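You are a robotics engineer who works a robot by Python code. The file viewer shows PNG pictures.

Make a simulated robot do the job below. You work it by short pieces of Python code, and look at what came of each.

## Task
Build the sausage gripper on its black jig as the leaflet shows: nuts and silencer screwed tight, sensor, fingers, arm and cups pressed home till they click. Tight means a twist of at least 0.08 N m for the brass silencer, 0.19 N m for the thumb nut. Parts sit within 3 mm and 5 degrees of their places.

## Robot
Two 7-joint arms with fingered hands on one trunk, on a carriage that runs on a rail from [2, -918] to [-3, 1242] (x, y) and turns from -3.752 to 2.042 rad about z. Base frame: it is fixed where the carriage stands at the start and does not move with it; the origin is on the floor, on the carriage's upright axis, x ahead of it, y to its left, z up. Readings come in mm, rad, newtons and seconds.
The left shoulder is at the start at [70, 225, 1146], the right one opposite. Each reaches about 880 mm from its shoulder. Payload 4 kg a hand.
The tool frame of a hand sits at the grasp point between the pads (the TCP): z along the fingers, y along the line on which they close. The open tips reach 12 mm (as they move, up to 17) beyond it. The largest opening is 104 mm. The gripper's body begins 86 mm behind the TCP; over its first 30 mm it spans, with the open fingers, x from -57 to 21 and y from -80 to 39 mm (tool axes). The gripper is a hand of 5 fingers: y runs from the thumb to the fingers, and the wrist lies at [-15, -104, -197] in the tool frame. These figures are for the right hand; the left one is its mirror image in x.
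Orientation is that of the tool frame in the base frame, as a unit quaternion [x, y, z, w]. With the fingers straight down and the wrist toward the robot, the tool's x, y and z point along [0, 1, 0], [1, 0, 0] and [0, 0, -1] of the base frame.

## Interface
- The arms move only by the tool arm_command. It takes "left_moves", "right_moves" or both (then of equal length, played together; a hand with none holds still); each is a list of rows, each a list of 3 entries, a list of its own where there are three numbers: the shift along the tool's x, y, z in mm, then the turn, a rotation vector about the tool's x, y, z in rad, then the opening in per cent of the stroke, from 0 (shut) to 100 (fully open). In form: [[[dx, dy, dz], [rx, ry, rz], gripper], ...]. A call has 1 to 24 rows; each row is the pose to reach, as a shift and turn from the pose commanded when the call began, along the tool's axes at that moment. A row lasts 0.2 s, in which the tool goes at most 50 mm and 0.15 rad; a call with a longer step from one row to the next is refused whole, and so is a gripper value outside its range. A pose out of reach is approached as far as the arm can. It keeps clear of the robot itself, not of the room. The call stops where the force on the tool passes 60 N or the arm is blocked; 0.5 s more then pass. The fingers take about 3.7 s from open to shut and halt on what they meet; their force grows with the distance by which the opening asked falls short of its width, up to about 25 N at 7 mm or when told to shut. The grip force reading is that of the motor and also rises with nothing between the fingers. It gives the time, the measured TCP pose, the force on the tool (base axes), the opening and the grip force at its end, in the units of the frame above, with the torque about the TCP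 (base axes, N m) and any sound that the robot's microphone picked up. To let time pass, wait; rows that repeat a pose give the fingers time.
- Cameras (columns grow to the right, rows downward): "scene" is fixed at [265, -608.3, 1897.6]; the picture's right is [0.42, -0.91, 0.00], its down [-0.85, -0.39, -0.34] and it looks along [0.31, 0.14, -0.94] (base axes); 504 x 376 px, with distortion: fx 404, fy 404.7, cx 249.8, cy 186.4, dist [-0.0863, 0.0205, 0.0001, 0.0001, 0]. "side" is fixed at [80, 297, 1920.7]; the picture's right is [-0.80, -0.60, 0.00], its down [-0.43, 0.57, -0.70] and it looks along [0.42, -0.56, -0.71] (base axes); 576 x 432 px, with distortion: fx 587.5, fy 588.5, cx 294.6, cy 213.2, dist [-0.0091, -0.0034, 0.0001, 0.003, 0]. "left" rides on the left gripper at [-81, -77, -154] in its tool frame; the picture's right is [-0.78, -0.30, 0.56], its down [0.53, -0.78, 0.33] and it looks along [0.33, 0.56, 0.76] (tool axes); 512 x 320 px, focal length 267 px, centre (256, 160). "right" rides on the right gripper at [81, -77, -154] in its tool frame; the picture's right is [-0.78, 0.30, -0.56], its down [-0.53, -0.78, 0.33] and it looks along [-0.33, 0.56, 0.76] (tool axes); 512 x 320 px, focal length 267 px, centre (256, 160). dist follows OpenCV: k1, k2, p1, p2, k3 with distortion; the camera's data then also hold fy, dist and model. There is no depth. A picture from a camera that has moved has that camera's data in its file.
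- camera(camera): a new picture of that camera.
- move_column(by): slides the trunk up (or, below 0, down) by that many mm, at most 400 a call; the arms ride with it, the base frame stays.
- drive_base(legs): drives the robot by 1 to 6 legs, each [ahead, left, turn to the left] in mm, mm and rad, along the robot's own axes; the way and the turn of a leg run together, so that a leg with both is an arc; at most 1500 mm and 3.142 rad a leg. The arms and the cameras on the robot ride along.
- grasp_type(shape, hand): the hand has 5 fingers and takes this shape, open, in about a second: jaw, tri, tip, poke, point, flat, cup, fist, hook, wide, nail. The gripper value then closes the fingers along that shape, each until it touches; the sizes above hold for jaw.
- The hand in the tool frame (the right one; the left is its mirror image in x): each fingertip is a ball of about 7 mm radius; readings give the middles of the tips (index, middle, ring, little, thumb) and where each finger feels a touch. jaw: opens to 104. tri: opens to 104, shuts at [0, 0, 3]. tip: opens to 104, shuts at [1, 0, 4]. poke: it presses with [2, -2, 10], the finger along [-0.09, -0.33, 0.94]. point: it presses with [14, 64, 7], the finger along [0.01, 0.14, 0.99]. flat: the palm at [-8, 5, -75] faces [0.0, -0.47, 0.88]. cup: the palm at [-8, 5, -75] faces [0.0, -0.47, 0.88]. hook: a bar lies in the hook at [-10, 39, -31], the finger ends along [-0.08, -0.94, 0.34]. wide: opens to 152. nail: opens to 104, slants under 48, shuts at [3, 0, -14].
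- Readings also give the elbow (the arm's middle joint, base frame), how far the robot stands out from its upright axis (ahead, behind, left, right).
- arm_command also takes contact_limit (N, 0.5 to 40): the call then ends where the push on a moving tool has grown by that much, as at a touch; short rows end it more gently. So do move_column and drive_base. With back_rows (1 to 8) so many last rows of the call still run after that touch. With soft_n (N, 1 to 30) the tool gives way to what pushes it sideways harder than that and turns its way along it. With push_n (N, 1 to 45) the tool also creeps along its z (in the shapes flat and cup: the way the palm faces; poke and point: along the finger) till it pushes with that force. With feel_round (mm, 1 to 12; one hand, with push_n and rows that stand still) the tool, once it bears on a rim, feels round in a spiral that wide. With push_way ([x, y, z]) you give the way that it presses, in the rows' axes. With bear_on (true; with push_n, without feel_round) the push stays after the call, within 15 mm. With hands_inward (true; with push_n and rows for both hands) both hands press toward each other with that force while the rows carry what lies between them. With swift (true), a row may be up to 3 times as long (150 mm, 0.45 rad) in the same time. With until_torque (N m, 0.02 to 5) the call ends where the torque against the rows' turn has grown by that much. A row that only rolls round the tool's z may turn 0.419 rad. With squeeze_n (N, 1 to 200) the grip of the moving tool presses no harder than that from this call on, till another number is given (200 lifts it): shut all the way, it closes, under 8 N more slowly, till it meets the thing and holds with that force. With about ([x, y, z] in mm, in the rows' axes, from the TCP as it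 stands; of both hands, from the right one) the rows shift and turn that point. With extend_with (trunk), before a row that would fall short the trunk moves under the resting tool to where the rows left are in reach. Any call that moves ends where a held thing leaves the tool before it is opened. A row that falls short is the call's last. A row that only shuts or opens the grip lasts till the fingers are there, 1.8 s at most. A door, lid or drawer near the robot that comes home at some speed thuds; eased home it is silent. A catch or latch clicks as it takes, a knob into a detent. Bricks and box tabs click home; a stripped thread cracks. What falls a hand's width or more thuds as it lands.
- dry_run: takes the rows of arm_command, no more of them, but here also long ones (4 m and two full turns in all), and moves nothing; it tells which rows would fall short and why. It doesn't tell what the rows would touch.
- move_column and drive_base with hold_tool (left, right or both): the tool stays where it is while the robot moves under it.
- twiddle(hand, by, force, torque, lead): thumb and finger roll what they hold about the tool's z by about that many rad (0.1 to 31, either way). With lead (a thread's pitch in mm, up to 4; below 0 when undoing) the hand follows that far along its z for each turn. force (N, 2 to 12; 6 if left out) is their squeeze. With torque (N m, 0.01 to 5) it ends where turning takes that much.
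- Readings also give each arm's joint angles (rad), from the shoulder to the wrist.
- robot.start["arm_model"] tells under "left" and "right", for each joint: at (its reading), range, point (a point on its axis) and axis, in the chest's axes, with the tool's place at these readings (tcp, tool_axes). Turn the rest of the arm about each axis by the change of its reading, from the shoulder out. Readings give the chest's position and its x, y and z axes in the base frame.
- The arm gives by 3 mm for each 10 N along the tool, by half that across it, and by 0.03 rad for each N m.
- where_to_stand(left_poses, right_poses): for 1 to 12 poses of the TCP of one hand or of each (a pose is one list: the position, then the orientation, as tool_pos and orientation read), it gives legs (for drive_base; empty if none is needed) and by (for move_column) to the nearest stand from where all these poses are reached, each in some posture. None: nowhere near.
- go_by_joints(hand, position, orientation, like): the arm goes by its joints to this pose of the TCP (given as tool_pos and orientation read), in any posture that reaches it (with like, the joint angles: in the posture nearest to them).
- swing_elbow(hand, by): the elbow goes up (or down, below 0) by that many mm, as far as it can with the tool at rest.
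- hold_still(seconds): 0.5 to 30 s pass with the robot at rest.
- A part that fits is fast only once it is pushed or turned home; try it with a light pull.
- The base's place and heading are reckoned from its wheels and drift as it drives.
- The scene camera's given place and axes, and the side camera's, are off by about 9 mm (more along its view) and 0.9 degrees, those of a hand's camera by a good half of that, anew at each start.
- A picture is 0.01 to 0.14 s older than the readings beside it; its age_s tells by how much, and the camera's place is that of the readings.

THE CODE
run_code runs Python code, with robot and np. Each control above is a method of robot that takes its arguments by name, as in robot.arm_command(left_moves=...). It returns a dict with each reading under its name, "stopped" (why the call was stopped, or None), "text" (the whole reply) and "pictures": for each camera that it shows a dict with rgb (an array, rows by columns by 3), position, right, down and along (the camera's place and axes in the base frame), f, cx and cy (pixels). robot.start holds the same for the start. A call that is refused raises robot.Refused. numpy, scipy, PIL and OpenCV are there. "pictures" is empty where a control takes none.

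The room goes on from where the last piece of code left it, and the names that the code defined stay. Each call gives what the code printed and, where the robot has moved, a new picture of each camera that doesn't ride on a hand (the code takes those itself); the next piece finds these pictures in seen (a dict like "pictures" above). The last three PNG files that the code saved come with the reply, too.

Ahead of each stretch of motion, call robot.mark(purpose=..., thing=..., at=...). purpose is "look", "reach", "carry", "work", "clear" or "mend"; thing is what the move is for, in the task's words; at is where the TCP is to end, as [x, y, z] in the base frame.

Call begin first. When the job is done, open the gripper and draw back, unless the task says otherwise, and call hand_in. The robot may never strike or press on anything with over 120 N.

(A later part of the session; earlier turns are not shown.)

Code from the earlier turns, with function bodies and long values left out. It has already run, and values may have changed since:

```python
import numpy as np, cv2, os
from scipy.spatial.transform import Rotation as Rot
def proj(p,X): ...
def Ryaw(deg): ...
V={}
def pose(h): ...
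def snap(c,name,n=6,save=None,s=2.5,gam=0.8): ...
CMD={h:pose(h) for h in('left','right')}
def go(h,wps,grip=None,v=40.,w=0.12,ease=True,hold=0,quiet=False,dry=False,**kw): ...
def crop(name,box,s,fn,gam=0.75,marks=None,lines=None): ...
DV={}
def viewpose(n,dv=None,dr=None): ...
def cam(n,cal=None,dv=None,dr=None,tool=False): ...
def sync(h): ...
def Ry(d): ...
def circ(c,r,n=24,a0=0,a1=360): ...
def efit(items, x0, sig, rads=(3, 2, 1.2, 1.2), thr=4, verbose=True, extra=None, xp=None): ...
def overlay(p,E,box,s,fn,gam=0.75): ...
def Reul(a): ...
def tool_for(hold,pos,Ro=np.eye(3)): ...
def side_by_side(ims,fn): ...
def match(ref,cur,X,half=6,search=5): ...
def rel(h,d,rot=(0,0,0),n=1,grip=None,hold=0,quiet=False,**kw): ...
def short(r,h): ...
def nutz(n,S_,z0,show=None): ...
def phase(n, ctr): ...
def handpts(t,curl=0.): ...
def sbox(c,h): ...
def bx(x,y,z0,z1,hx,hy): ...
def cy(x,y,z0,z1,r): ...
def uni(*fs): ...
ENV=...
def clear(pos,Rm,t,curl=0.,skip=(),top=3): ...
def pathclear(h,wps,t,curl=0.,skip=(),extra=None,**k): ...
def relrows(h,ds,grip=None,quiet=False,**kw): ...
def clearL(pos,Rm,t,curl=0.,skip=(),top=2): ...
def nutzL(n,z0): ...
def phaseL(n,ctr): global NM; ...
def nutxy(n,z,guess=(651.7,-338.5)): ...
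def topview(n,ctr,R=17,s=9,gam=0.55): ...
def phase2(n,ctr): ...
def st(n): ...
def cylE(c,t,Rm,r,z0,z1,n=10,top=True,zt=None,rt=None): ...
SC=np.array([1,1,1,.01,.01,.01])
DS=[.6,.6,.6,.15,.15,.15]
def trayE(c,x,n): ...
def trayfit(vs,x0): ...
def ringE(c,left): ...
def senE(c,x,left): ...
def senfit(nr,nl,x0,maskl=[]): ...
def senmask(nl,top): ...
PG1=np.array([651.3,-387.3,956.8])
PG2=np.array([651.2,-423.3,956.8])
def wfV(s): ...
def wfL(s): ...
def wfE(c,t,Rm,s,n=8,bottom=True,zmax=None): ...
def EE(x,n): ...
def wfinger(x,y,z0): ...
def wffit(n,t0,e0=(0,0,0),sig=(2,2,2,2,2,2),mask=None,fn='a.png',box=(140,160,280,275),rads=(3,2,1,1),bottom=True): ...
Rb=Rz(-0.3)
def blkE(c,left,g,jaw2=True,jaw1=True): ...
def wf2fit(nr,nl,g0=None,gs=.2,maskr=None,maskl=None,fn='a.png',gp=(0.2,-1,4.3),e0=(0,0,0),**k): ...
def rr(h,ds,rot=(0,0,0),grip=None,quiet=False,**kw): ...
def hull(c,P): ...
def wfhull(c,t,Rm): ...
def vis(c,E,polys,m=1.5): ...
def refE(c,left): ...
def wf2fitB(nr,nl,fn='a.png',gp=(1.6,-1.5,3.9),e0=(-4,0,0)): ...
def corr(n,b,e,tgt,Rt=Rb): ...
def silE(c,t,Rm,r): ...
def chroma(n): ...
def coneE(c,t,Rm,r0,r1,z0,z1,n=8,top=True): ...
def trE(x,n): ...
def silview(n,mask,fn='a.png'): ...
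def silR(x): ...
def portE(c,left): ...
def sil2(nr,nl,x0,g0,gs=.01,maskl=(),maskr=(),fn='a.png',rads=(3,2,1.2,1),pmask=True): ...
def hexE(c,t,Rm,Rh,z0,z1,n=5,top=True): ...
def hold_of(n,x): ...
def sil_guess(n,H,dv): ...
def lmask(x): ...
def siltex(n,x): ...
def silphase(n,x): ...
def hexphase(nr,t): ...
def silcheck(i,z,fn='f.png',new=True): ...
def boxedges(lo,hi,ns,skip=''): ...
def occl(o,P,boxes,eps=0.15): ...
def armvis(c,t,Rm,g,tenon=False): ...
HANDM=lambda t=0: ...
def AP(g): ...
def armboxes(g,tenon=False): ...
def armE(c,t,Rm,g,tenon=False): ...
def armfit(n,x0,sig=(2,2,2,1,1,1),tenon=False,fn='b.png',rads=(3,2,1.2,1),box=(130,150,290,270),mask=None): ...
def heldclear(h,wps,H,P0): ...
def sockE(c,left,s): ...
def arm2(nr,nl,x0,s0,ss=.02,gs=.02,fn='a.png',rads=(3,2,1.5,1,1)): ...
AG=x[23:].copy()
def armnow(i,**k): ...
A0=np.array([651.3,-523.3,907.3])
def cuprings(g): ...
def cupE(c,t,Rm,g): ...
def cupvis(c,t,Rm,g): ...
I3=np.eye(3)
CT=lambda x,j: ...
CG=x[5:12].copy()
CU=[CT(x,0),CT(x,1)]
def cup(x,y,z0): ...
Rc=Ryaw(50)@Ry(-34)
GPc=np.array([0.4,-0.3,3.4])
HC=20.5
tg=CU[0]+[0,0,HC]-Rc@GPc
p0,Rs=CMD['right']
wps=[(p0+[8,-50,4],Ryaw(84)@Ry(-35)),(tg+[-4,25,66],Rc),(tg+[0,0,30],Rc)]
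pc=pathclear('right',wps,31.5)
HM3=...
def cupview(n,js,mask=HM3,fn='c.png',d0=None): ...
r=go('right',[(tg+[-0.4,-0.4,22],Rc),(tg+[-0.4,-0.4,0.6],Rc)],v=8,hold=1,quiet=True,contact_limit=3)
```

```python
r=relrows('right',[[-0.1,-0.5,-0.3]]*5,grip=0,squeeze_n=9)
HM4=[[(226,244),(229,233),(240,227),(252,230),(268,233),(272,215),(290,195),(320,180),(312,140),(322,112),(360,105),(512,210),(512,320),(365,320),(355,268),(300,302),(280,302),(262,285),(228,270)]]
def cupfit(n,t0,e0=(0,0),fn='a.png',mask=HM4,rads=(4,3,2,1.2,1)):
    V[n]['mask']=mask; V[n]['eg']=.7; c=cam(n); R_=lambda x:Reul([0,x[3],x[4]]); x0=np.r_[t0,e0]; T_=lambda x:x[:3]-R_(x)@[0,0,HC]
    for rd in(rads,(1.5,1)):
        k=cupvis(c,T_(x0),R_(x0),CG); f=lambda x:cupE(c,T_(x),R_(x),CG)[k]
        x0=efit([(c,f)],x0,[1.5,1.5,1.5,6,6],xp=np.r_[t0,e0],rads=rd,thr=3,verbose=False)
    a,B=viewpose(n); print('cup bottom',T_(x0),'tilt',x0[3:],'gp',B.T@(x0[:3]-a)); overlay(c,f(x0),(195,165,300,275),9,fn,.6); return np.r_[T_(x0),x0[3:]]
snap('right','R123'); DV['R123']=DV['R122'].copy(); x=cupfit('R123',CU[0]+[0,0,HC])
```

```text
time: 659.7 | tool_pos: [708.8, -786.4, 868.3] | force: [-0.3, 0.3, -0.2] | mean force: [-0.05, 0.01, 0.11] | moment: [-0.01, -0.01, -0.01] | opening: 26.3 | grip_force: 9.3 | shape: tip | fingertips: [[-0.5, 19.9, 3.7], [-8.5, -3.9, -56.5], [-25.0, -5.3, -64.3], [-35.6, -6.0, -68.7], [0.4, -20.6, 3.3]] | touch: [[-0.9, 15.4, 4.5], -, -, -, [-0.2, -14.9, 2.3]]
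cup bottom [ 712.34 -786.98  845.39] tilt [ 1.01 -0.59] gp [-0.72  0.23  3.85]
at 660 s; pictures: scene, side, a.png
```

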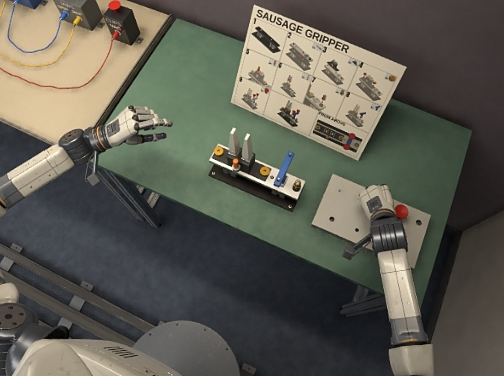

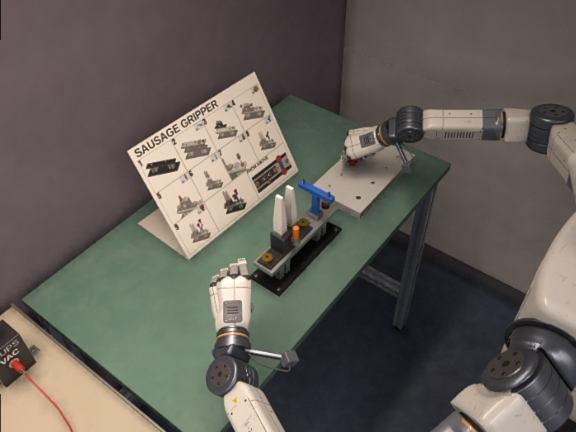

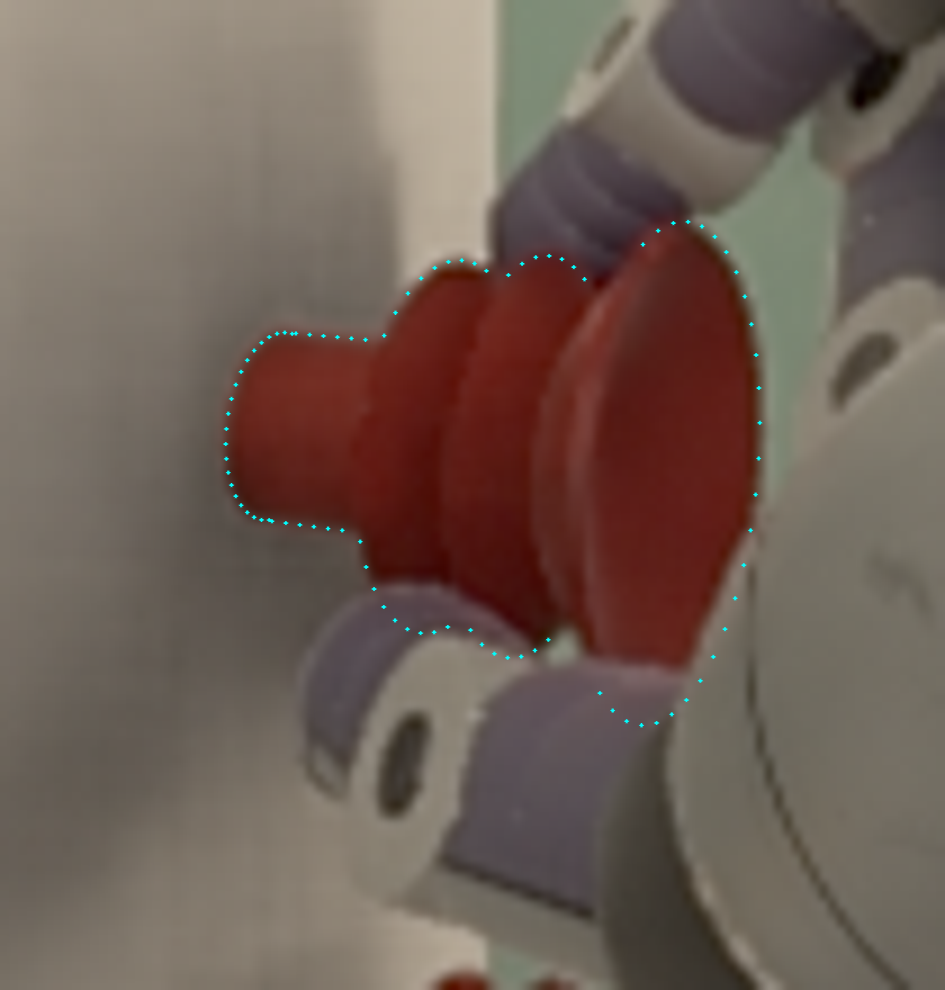

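```python
a,B=viewpose('R123'); HCu=(B.T@(x[:3]-a),B.T@Reul([0,x[3]*.5,x[4]*.5]))
PF=A0+[35.5,0.3,73]; pe,Re=tool_for(HCu,PF,I3); del ENV['cup1']
robot.mark(purpose='carry',thing='first red cup',at=pe.tolist())
sync('right'); p0,Rs=CMD['right']
wps=[(p0+[0,0,14],Rs),(p0+[0,2,40],Rs),(pe+[10,-90,36],Re),(pe+[1,-14,36],Re),(pe+[0,0,19],Re)]
PCp=np.vstack([circ((0,0,z),r,8)[:,:3] for z,r in cuprings(CG)]); m=heldclear('right',wps,HCu,PCp); print(sorted(m)[:5],pathclear('right',wps,20,1.))
if min(m[1:])[0]>4:
    r=go('right',wps,v=22,hold=2,quiet=True); short(r,'right')
    snap('right','R124',save='a.png'); snap('left','L124'); DV['L124']=DV['L61']
    side_by_side([crop('R124',(130,160,300,275),7,None,.6),crop('L124',(350,65,480,180),7,None,.6)],'p.png')
```

```text
[(5.4, 'tray'), (7.8, 'arm'), (10.8, 'tray'), (11.9, 'arm'), (16.5, 'tray')] ((16.8, 'cup2', 'thumb'), [710.0, -785.0, 882.0])
stopped: None | err [ 1.49 -1.79  0.13] [-0.16 -0.05  0.08]
time: 663.7 | tool_pos: [686.2, -523.1, 1022.7] | force: [1.1, -0.3, -0.1] | mean force: [0.18, 0.14, -0.11] | moment: [0.02, 0.03, -0.01] | opening: 26.2 | grip_force: 9.1 | shape: tip | fingertips: [[-0.5, 19.9, 3.7], [-9.0, -1.3, -59.0], [-24.5, -5.0, -65.9], [-36.5, -4.8, -70.8], [0.4, -20.6, 3.3]] | touch: [[-1.0, 15.4, 4.0], -, -, -, [0.2, -15.3, 2.3]]
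at 664 s; pictures: scene, side, a.png
```

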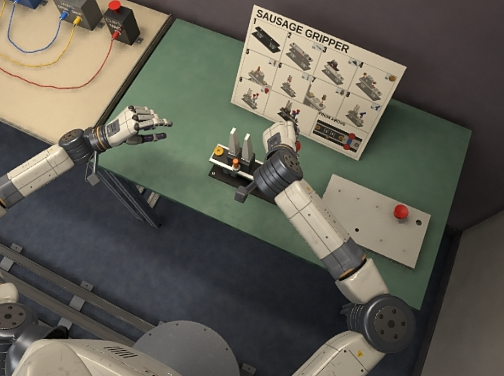

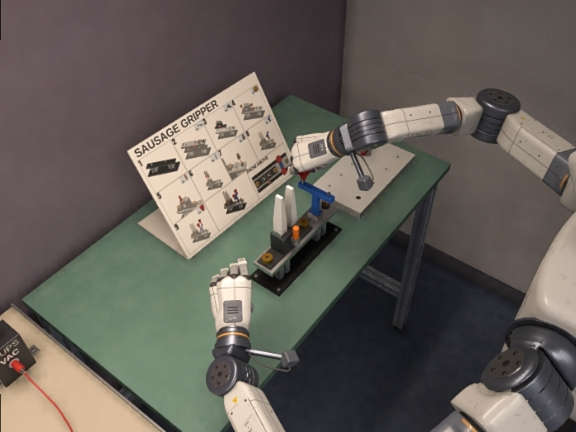

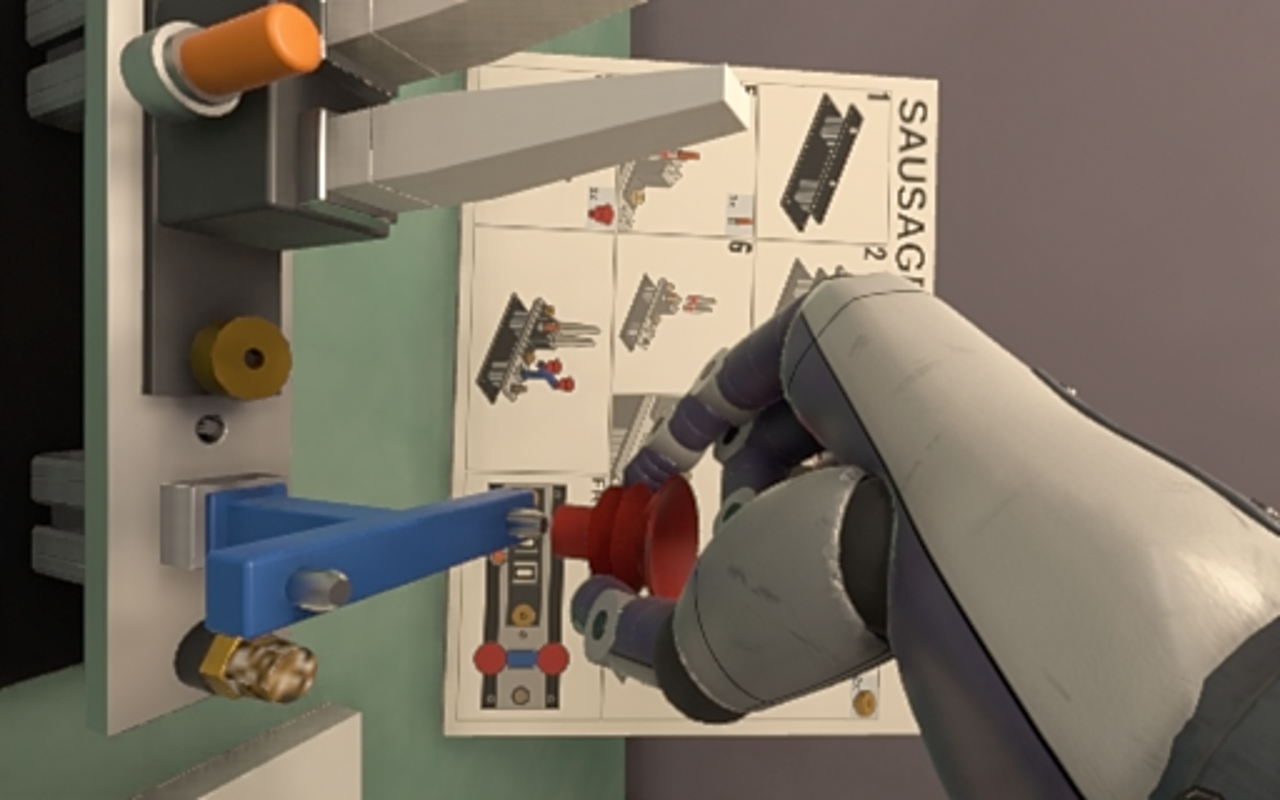

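```python
XA0=np.r_[A0,0.5,0,0]
def cup2(i,s,H,fn='a.png',new=True,maskl=(),gs=.02):
    nr,nl='R%d'%i,'L%d'%i
    if new: snap('right',nr); snap('left',nl)
    DV[nr]=np.zeros(6); DV[nl]=DV['L61'].copy(); a,B=viewpose(nr); Ro=B@H[1]; t0=a+B@H[0]; e=Rot.from_matrix(Ro).as_euler('ZYX',degrees=True)[1:]
    w=cupfit(nr,t0+Ro@[0,0,HC],e,fn=None,rads=(3,2,1.2,1))
    cr=lambda x:cam(nr,dv=x[5:11]*SC); cl=lambda x:cam(nl,dv=x[11:17]*SC); R_=lambda x:Reul([0,x[3],x[4]])
    xi=np.r_[w,np.zeros(6),DV['L61']/SC,XA0,AG]
    ch_=lambda c:hull(c,PCp@R_(xi).T+xi[:3])
    V[nl]['eg']=.7; V[nl]['mask']=[wfhull(cl(xi),np.r_[PG2[:2],956.5]+[-1.5,-1.5,0],Rb).tolist(),wfhull(cl(xi),np.r_[PG1[:2],956.5],Rb).tolist()]+list(maskl)
    aE=lambda c,x:armE(c,x[17:20],Reul(x[20:23]),x[23:])
    zl=aE(cr(xi),xi)[:,2]-A0[2]
    ka=[armvis(c,A0,I3,AG)&vis(c,aE(c,xi),[ch_(c)],1.5)&(zl>3.6) for c in(cr(xi),cl(xi))]
    c1=lambda d:cam(nr,dv=d*SC); d=efit([(c1,lambda d:aE(c1(d),xi)[ka[0]])],np.zeros(6),DS,rads=(3,2,1),thr=3,verbose=False)
    xp=xi.copy(); xi[5:11]=d; xi[:3]+=d[:3]; xp[:3]=xi[:3]
    kc=[cupvis(c,xi[:3],R_(xi),CG) for c in(cr(xi),cl(xi))]
    ff=lambda c,x,j:np.vstack([aE(c,x)[ka[j]],cupE(c,x[:3],R_(x),CG)[kc[j]]])
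    x=efit([(cr,lambda x:ff(cr(x),x,0)),(cl,lambda x:ff(cl(x),x,1))],xi,np.r_[2,2,2,4,4,DS,np.array(DS)*.7,.3,.3,.5,.5,.5,.5,np.ones(15)*gs],xp=xp,rads=(2.5,2,1.2,1),thr=3,verbose=False)
    DV[nr]=x[5:11]*SC; DV[nl]=x[11:17]*SC; pg=x[17:20]+Reul(x[20:23])@[s*x[31],0,x[30]]; a,B=viewpose(nr)
    print('cup - peg base',x[:3]-pg,'tilt',x[3:5],'gp',B.T@(x[:3]+R_(x)@[0,0,HC]-a),'\n dv',x[5:17],'\n arm',x[17:23],x[23:] if gs>.1 else '')
    u=proj(cl(x),pg)[0].astype(int)
    side_by_side([overlay(cr(x),ff(cr(x),x,0),(170,170,290,260),9,None,.6),overlay(cl(x),ff(cl(x),x,1),(u[0]-55,u[1]-60,u[0]+35,u[1]+30),9,None,.6)],fn); return x,pg
x,pg=cup2(124,1,HCu,fn='q.png',new=False,gs=.3)
```

```text
cup bottom [ 688.42 -524.1   999.67] tilt [ 0.92 -0.14] gp [-0.78  0.25  3.87]
cup - peg base [ 1.47 -1.45 17.07] tilt [ 0.5  -0.27] gp [-0.69  0.13  3.63] 
 dv [-0.07 -0.22 -1.13 -0.08  0.1   0.02 -0.2   0.61 -0.69  0.16 -0.02 -0.03] 
 arm [ 651.39 -523.55  908.03    0.54   -0.55   -0.26] [12.09  9.43  3.    8.02  6.49 47.92 60.06 73.24 36.12  4.05 11.65  6.83  4.85 14.    7.65]
at 664 s; pictures: q.png
```

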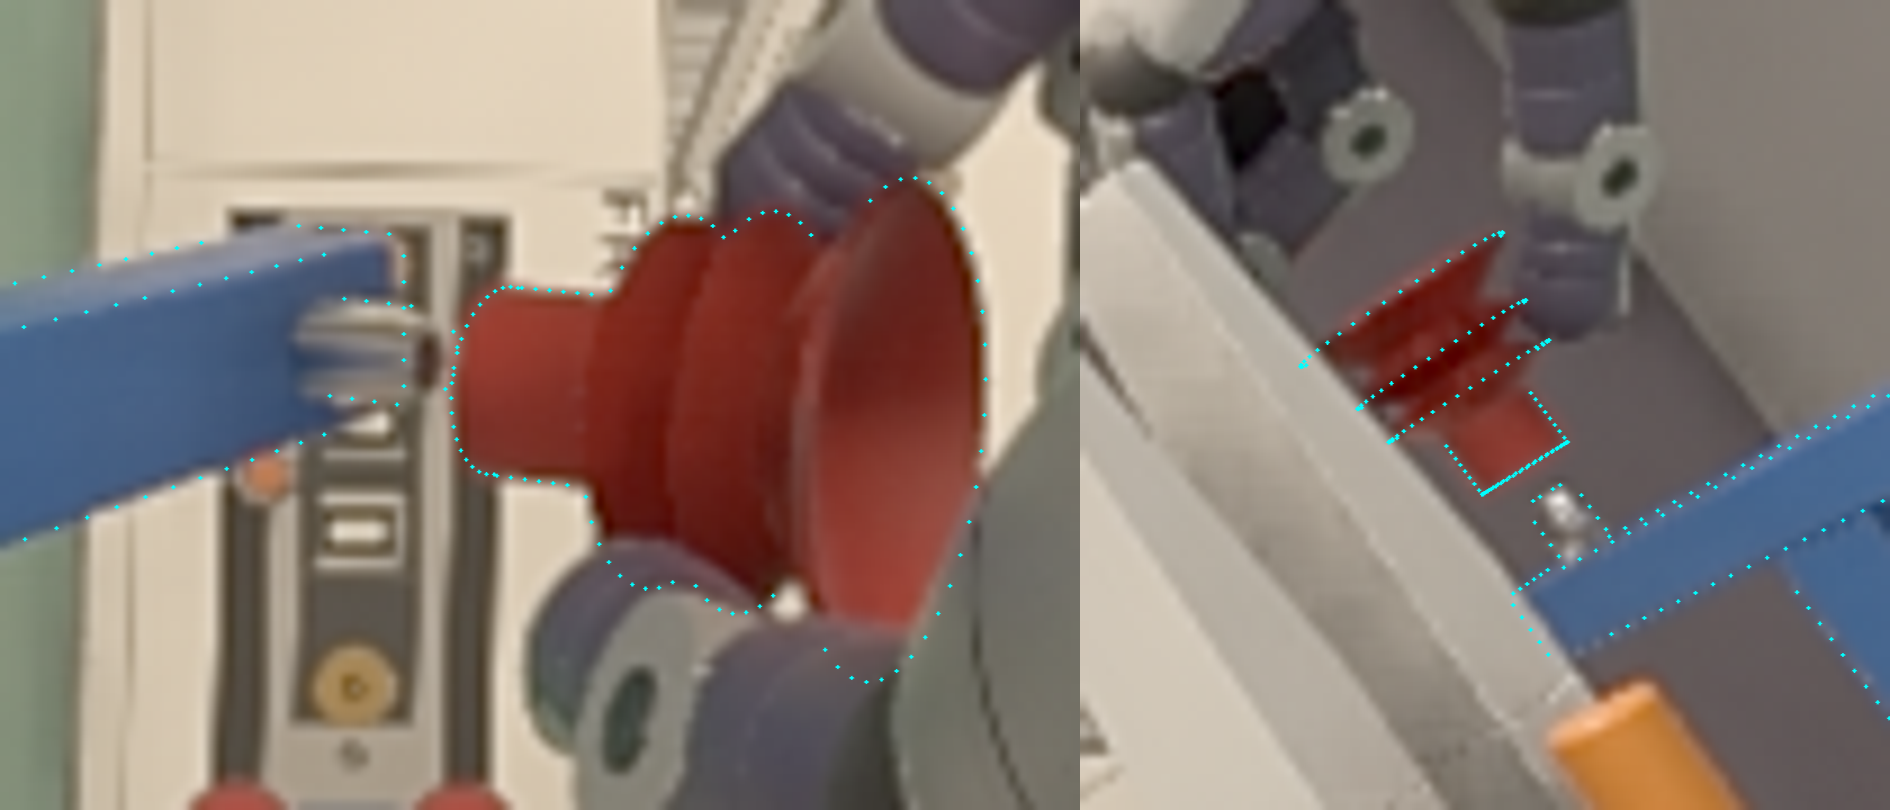

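View /workdir/runs/start0/q.png

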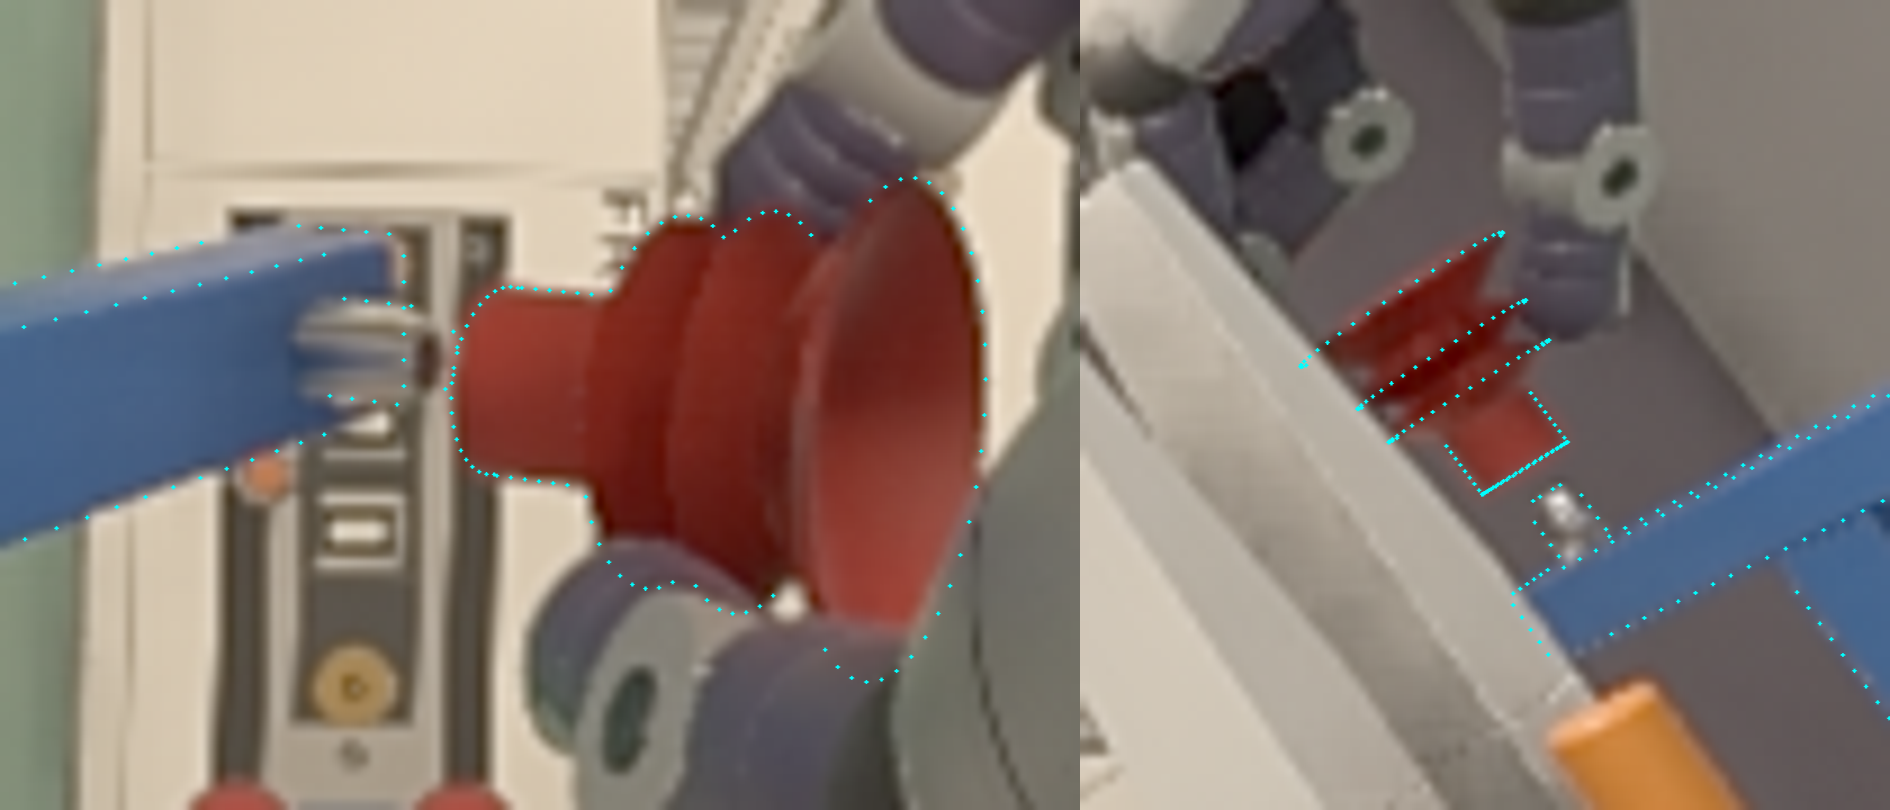

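```python
AG=x[23:].copy(); XA0=x[17:23].copy(); a,B=viewpose('R124'); HCu=(B.T@(x[:3]-a),B.T@Reul([0,x[3],x[4]]))
r=rr('right',[[-1.25,1.25,-z] for z in(1.5,3,4.2,5.4,6.6,7.8,9,10.2)],contact_limit=2.2)
x,pg=cup2(125,1,HCu,fn='r.png')
```

```text
time: 665.6 | tool_pos: [684.8, -519.1, 1015.8] | force: [0.8, 0.1, 0.6] | moment: [0.02, -0.02, -0.02] | opening: 26.4 | grip_force: 8.7 | shape: tip | fingertips: [[-0.5, 19.9, 3.7], [-9.0, -1.3, -59.0], [-24.5, -5.0, -65.9], [-36.5, -4.8, -70.8], [0.4, -20.6, 3.3]] | touch: [[-1.0, 15.7, 2.3], -, -, -, [-0.5, -15.1, 2.1]] | stopped in row 7 (right hand): the force on the tool changed by as much as was asked; the commanded pose now lies on the row's line, as far along as the tool got
cup bottom [ 687.89 -521.21  993.41] tilt [ 0.68 -1.15] gp [-1.23  0.62  4.06]
cup - peg base [-0.15  2.07 11.71] tilt [ 0.7  -0.99] gp [-1.14  0.47  3.82] 
 dv [-0.42 -0.33 -0.45 -0.03 -0.02  0.01  0.08  0.29 -0.52  0.06  0.01  0.03] 
 arm [ 651.39 -523.58  908.07    0.51   -0.12    0.21]
at 666 s; pictures: scene, side, r.png
```

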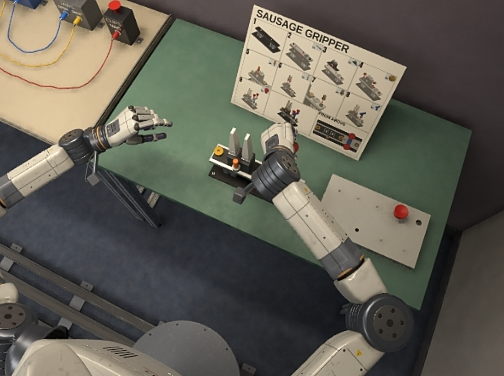

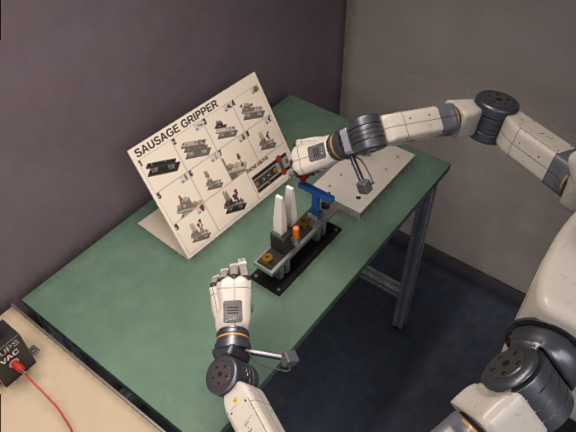

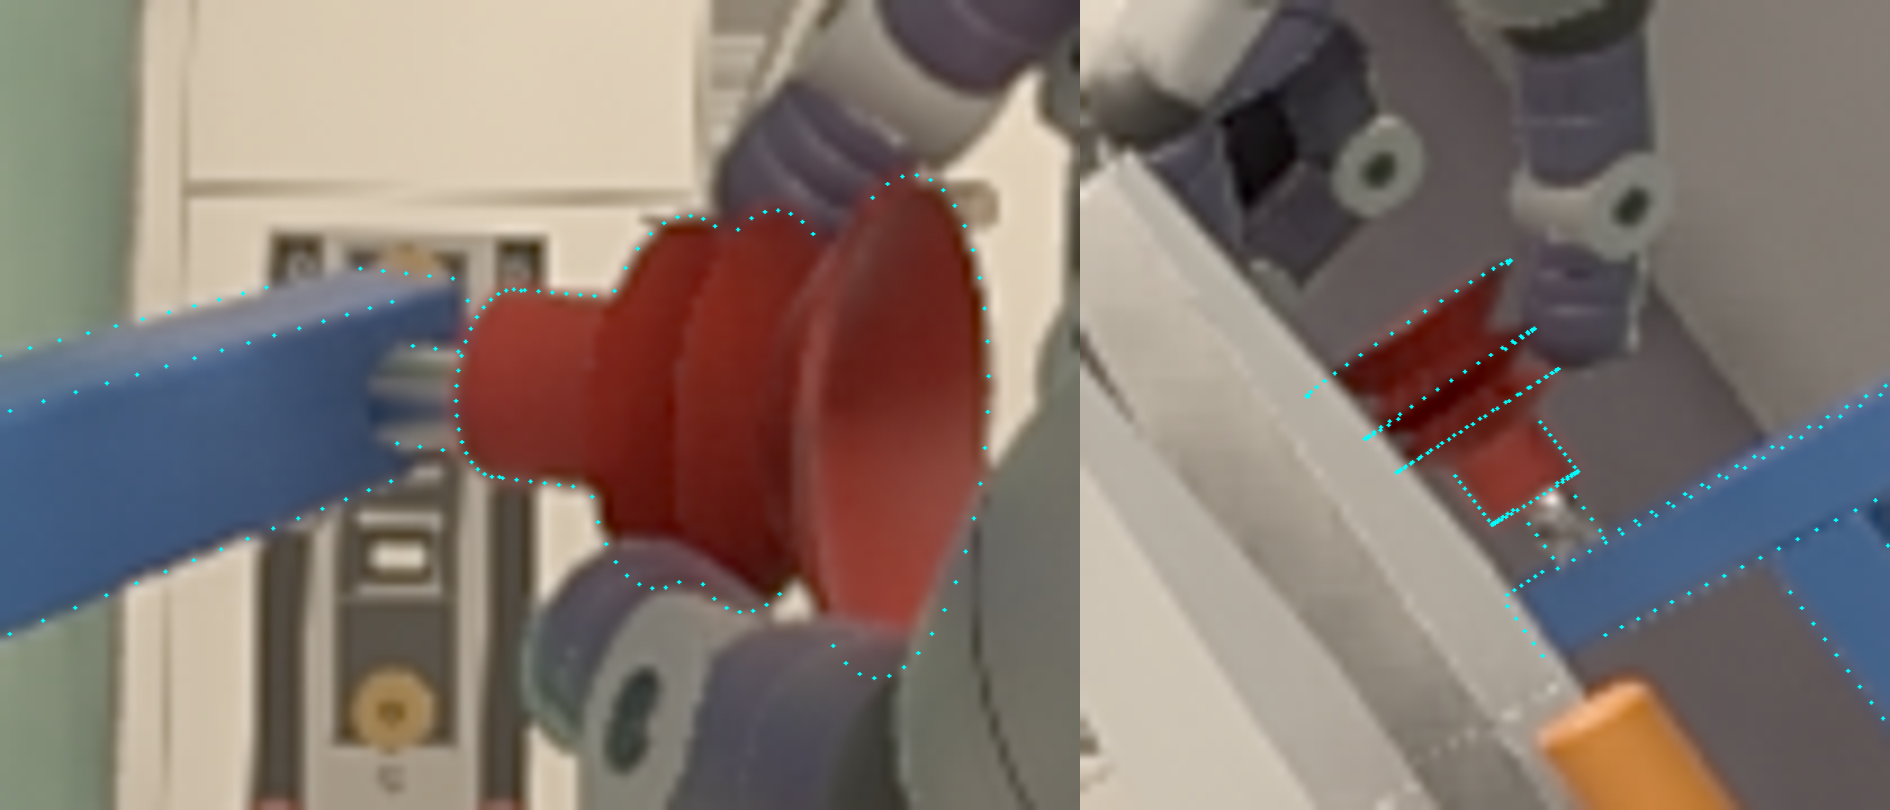

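```python
r=rr('right',[[0,-1,0.5],[0.1,-2,0.3]]+[[0.1,-2,-z] for z in(0.8,2,3.2,4.4,5.6)],contact_limit=2.2)
x,pg=cup2(126,1,HCu,fn='s.png')
```

```text
time: 667.4 | tool_pos: [684.8, -521.8, 1009.0] | force: [-1.0, -0.3, -0.2] | moment: [0.03, 0.0, -0.05] | opening: 26.9 | grip_force: 9.2 | shape: tip | fingertips: [[-0.5, 19.9, 3.7], [-9.0, -1.3, -59.0], [-24.5, -5.0, -65.9], [-36.5, -4.8, -70.8], [0.4, -20.6, 3.3]] | touch: [[-1.1, 15.0, 2.5], -, -, -, [-1.2, -16.7, 2.4]]
cup bottom [ 686.24 -523.    986.52] tilt [-0.67  1.02] gp [ 0.16 -1.07  2.72]
cup - peg base [-0.41  0.11  4.31] tilt [1.67 0.57] gp [-0.34 -0.38  3.48] 
 dv [ 0.09  0.12 -0.39 -0.1   0.    0.09  0.16 -0.1  -0.52  0.1  -0.02 -0.01] 
 arm [ 651.21 -523.5   908.07    0.44   -0.26   -0.05]
at 667 s; pictures: scene, side, s.png
```

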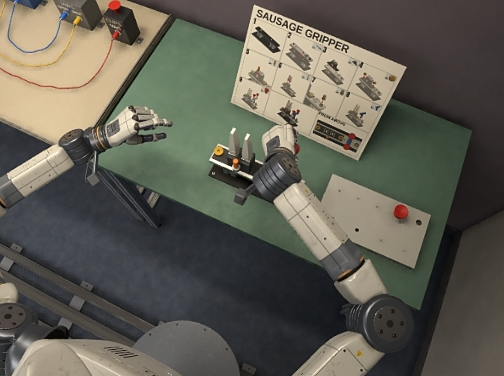

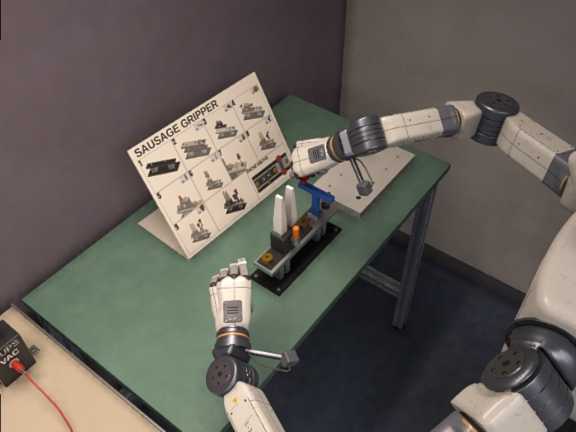

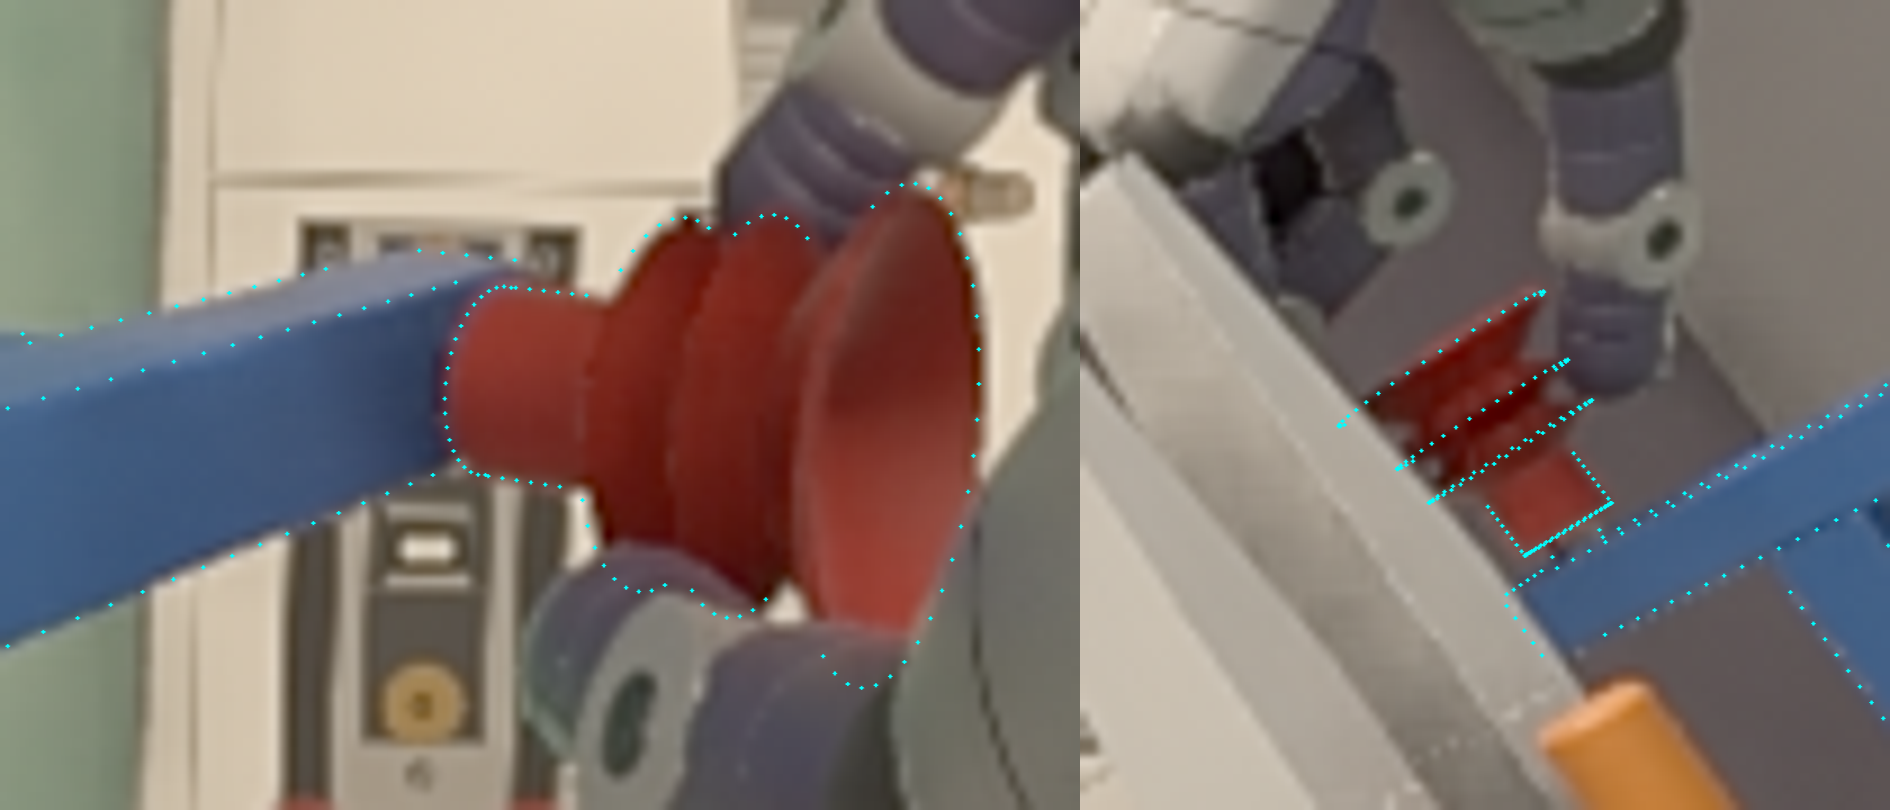

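```python
robot.mark(purpose='work',thing='first red cup',at=(pose('right')[0]+[0,0,-4.5]).tolist())
r=rr('right',[[0,0,-z] for z in(1.2,2.4,3.6,4.8,6,7)],contact_limit=7)
x,pg=cup2(127,1,HCu,fn='t.png')
```

```text
time: 669.0 | tool_pos: [683.6, -521.8, 1004.2] | force: [0.2, -0.7, 3.1] | moment: [0.02, -0.01, -0.02] | opening: 26.8 | grip_force: 9.3 | shape: tip | fingertips: [[-0.1, 18.6, 4.2], [-9.0, -1.3, -59.0], [-24.5, -5.0, -65.9], [-36.5, -4.8, -70.8], [0.4, -20.6, 3.3]] | touch: [[-1.1, 15.2, 3.3], -, -, -, [-0.8, -15.7, 2.4]] | heard: snap
cup bottom [ 687.31 -523.71  981.77] tilt [ 0.12 -0.07] gp [-1.65 -0.26  3.67]
cup - peg base [-0.02  0.04  0.65] tilt [-1.78  0.33] gp [-1.3  -0.75  3.27] 
 dv [-0.06 -0.28  0.08  0.04  0.01  0.01 -0.09  0.33 -0.69  0.06  0.01  0.  ] 
 arm [ 651.38 -523.61  907.96    0.35   -0.21    0.42]
at 669 s; pictures: scene, side, t.png
```

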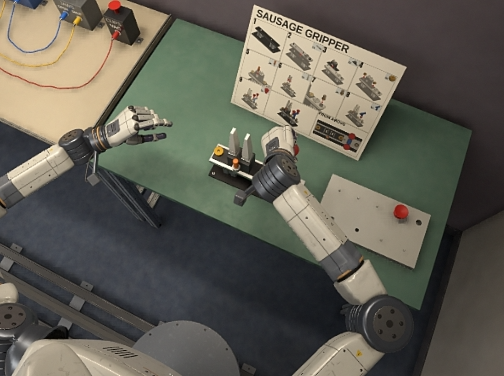

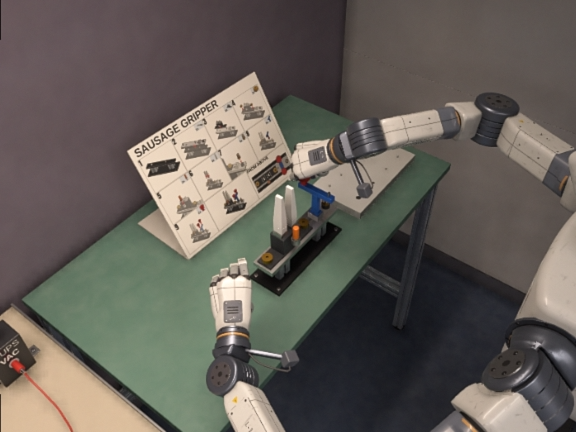

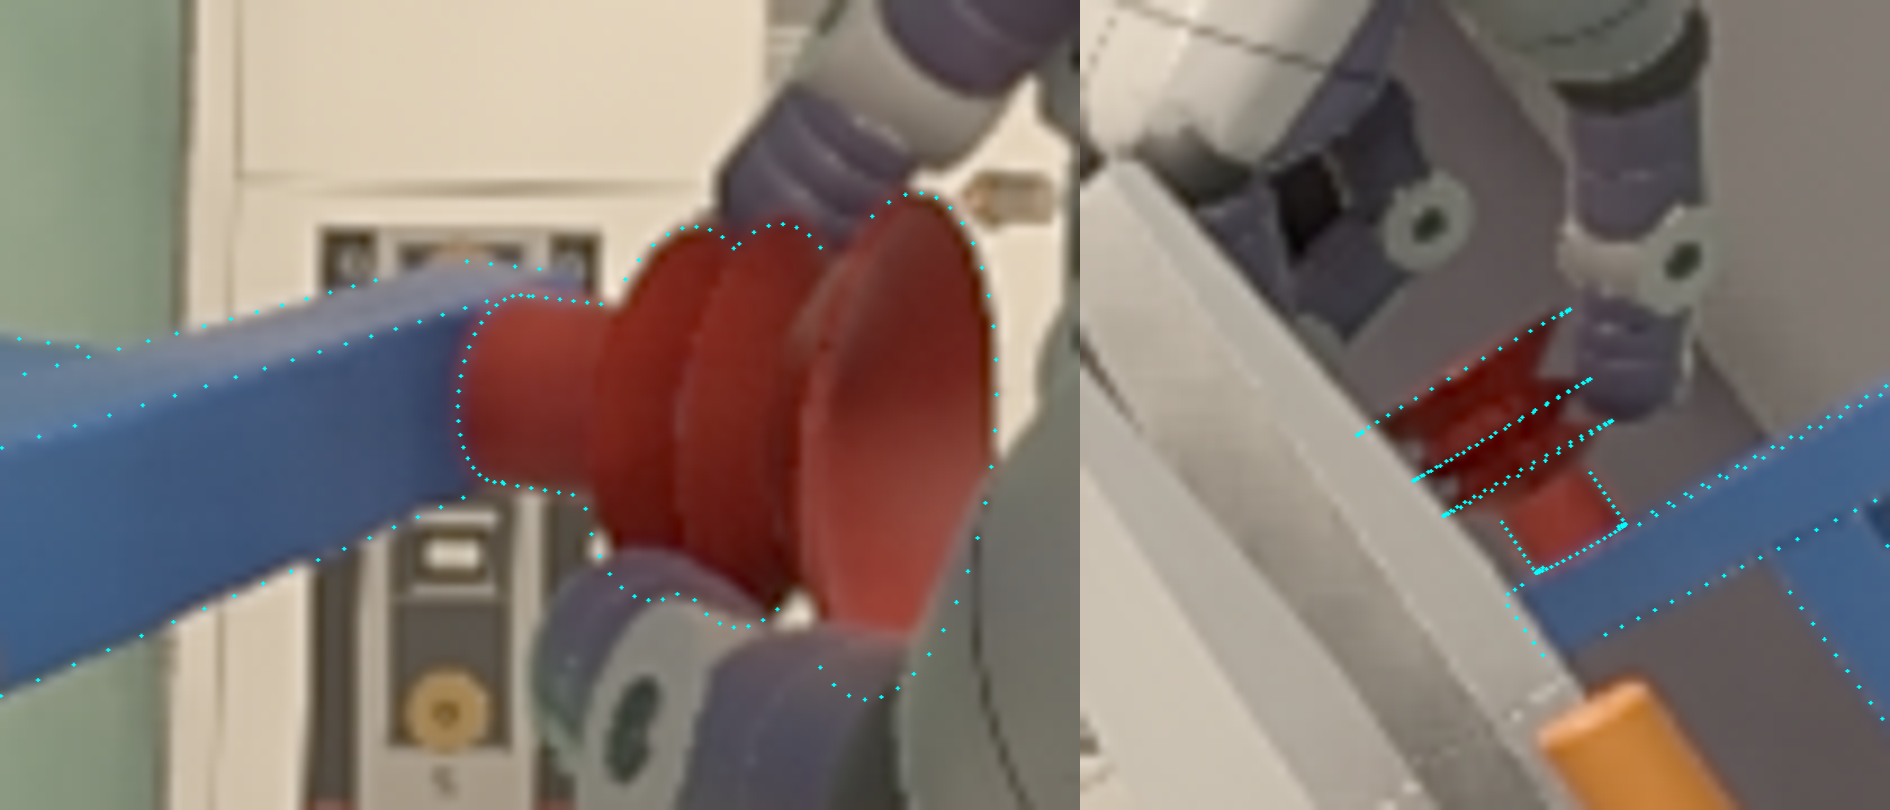

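```python
r=rr('right',[[0,0,z] for z in(1.2,2.4,3.2,3.8,4.4,4.4,4.4)])
x,pg=cup2(128,1,HCu,fn='u.png')
```

```text
time: 670.5 | tool_pos: [683.9, -521.3, 1007.0] | force: [-0.1, 0.2, -3.4] | mean force: [-0.59, -0.27, -2.52] | moment: [-0.01, 0.0, -0.02] | opening: 26.8 | grip_force: 9.7 | shape: tip | fingertips: [[-0.1, 18.6, 4.2], [-9.0, -1.3, -59.0], [-24.5, -5.0, -65.9], [-36.5, -4.8, -70.8], [0.5, -21.9, 3.5]] | touch: [[-0.2, 14.9, 2.7], -, -, -, [0.0, -16.2, 2.4]]
cup bottom [ 686.67 -522.91  982.77] tilt [ 0.01 -0.04] gp [-0.66 -0.31  4.55]
cup - peg base [-0.34 -0.11  0.6 ] tilt [ 0.41 -0.27] gp [-0.51 -0.49  4.19] 
 dv [ 0.4  -0.66 -0.7  -0.12  0.02  0.02  0.03  0.26 -0.49  0.09 -0.03  0.02] 
 arm [ 651.23 -523.48  908.21    0.46   -0.35    0.21]
at 671 s; pictures: scene, side, u.png
```

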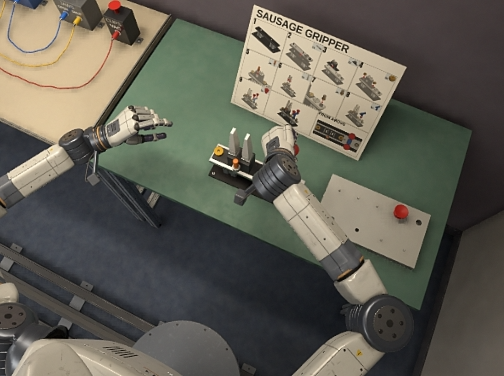

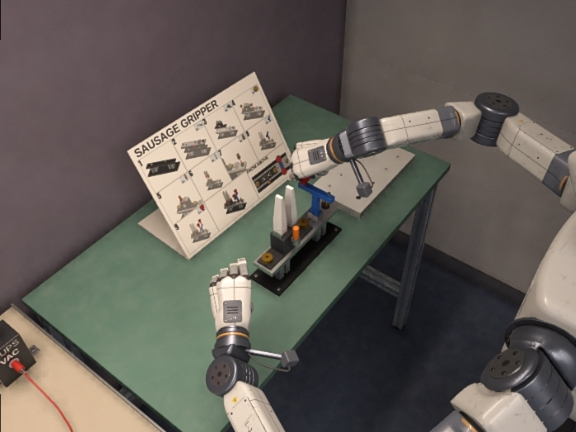

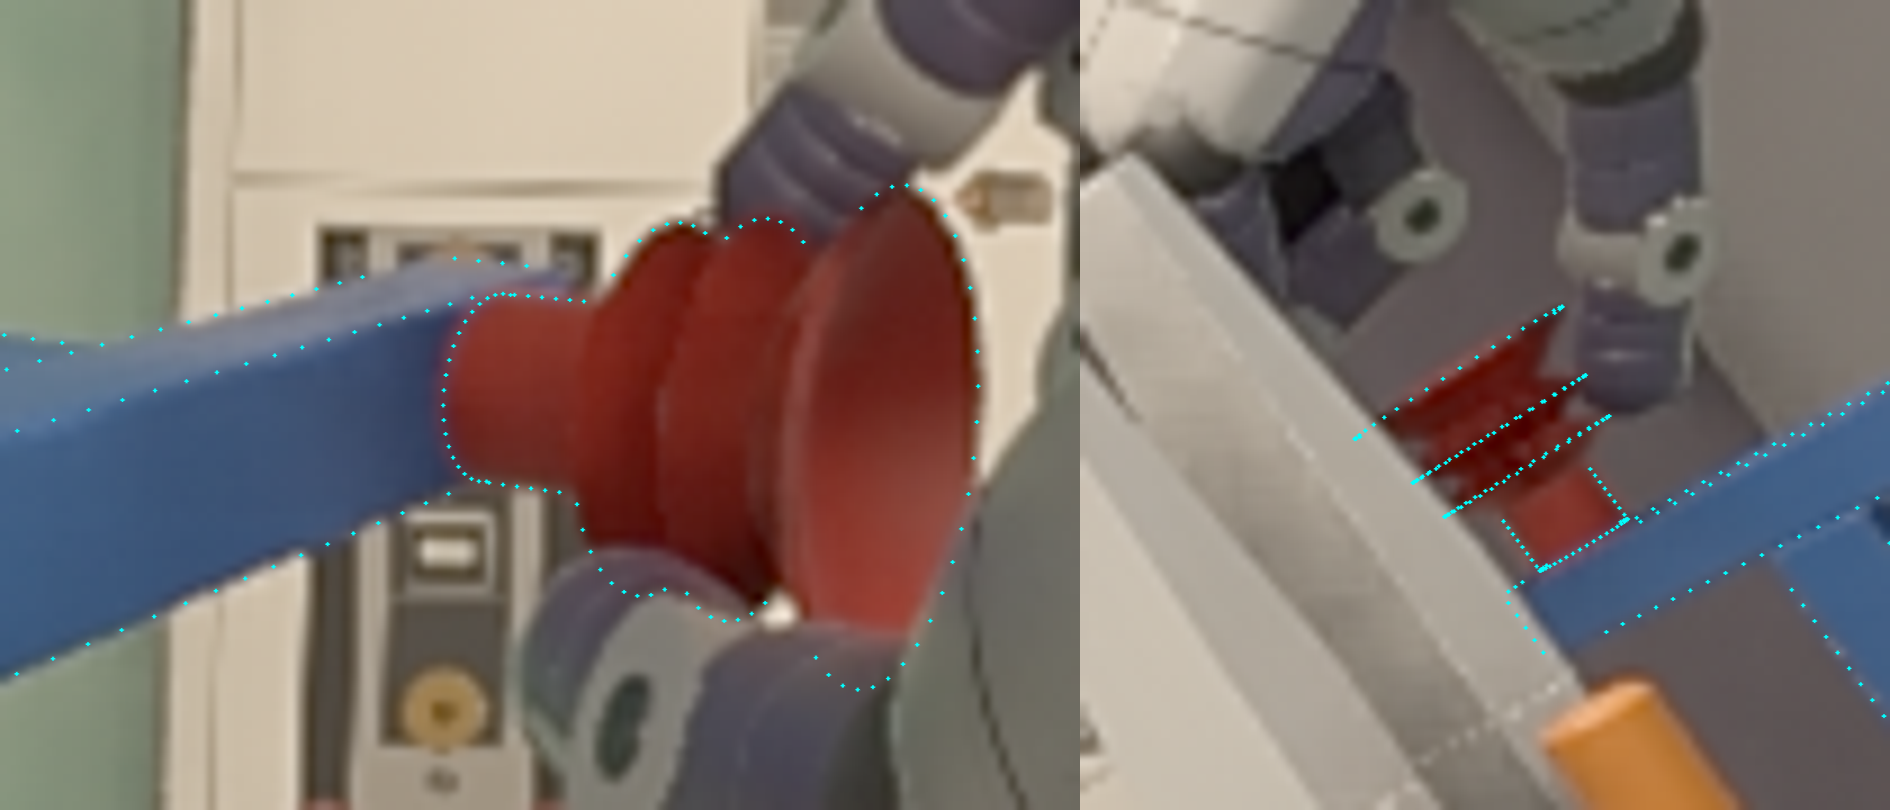

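```python
ENV['cup1']=cup(pg[0],pg[1],pg[2]); p0,Rs=pose('right')
robot.mark(purpose='clear',thing='first red cup',at=(p0+[0,-2,36]).tolist())
r=relrows('right',[[0,0,0],[0,0,0],[0,0,6],[0,0,20],[0,-2,36]],grip=46)
tg=CU[1]+[0,0,HC]-Rc@GPc
robot.mark(purpose='reach',thing='second red cup',at=tg.tolist())
sync('right'); p0,Rs=CMD['right']; wps=[(p0+[4,-60,2],Rc),(tg+[-2,25,64],Rc),(tg+[0,0,28],Rc)]
pc=pathclear('right',wps,31.5); print(pc)
if pc[0][0]>5:
    r=go('right',wps,grip=46,hold=1,quiet=True)
    snap('right','R130'); off=cupview('R130',(1,),fn='a.png'); CMD['right']=viewpose('R130')
    o=-0.25*np.r_[off[:2],0]
    r=go('right',[(tg+o+[0,0,21],Rc),(tg+o+[0,0,0.3],Rc)],v=8,hold=1,quiet=True,contact_limit=3)
    snap('right','R131'); off=cupview('R131',(1,),fn='b.png')
```

```text
time: 672.9 | tool_pos: [685.4, -524.0, 1043.6] | force: [0.6, -0.2, -0.2] | moment: [0.0, -0.01, -0.02] | opening: 47.0 | grip_force: 0.1 | shape: tip | fingertips: [[0.3, 30.6, 3.8], [-8.4, -3.2, -46.8], [-25.0, -6.5, -55.0], [-35.9, -8.7, -61.8], [0.0, -31.8, 3.8]]
((10.5, 'cup2', 'thumb'), [711.0, -843.0, 896.0])
stopped: None | err [-2.38 -0.59 -2.08] [ 0.3   0.11 -0.04]
dv [-0.24 -0.91  0.83 -0.09  0.05 -0.  ] cup - pinch [  2.5    1.57 -26.79]
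stopped: None | err [0.55 0.5  1.12] [-0.17 -0.23 -0.12]
dv [-1.03  0.15  0.17  0.03  0.03 -0.  ] cup - pinch [-0.02 -0.77 -1.56]
at 677 s; pictures: scene, side, a.png, b.png
```

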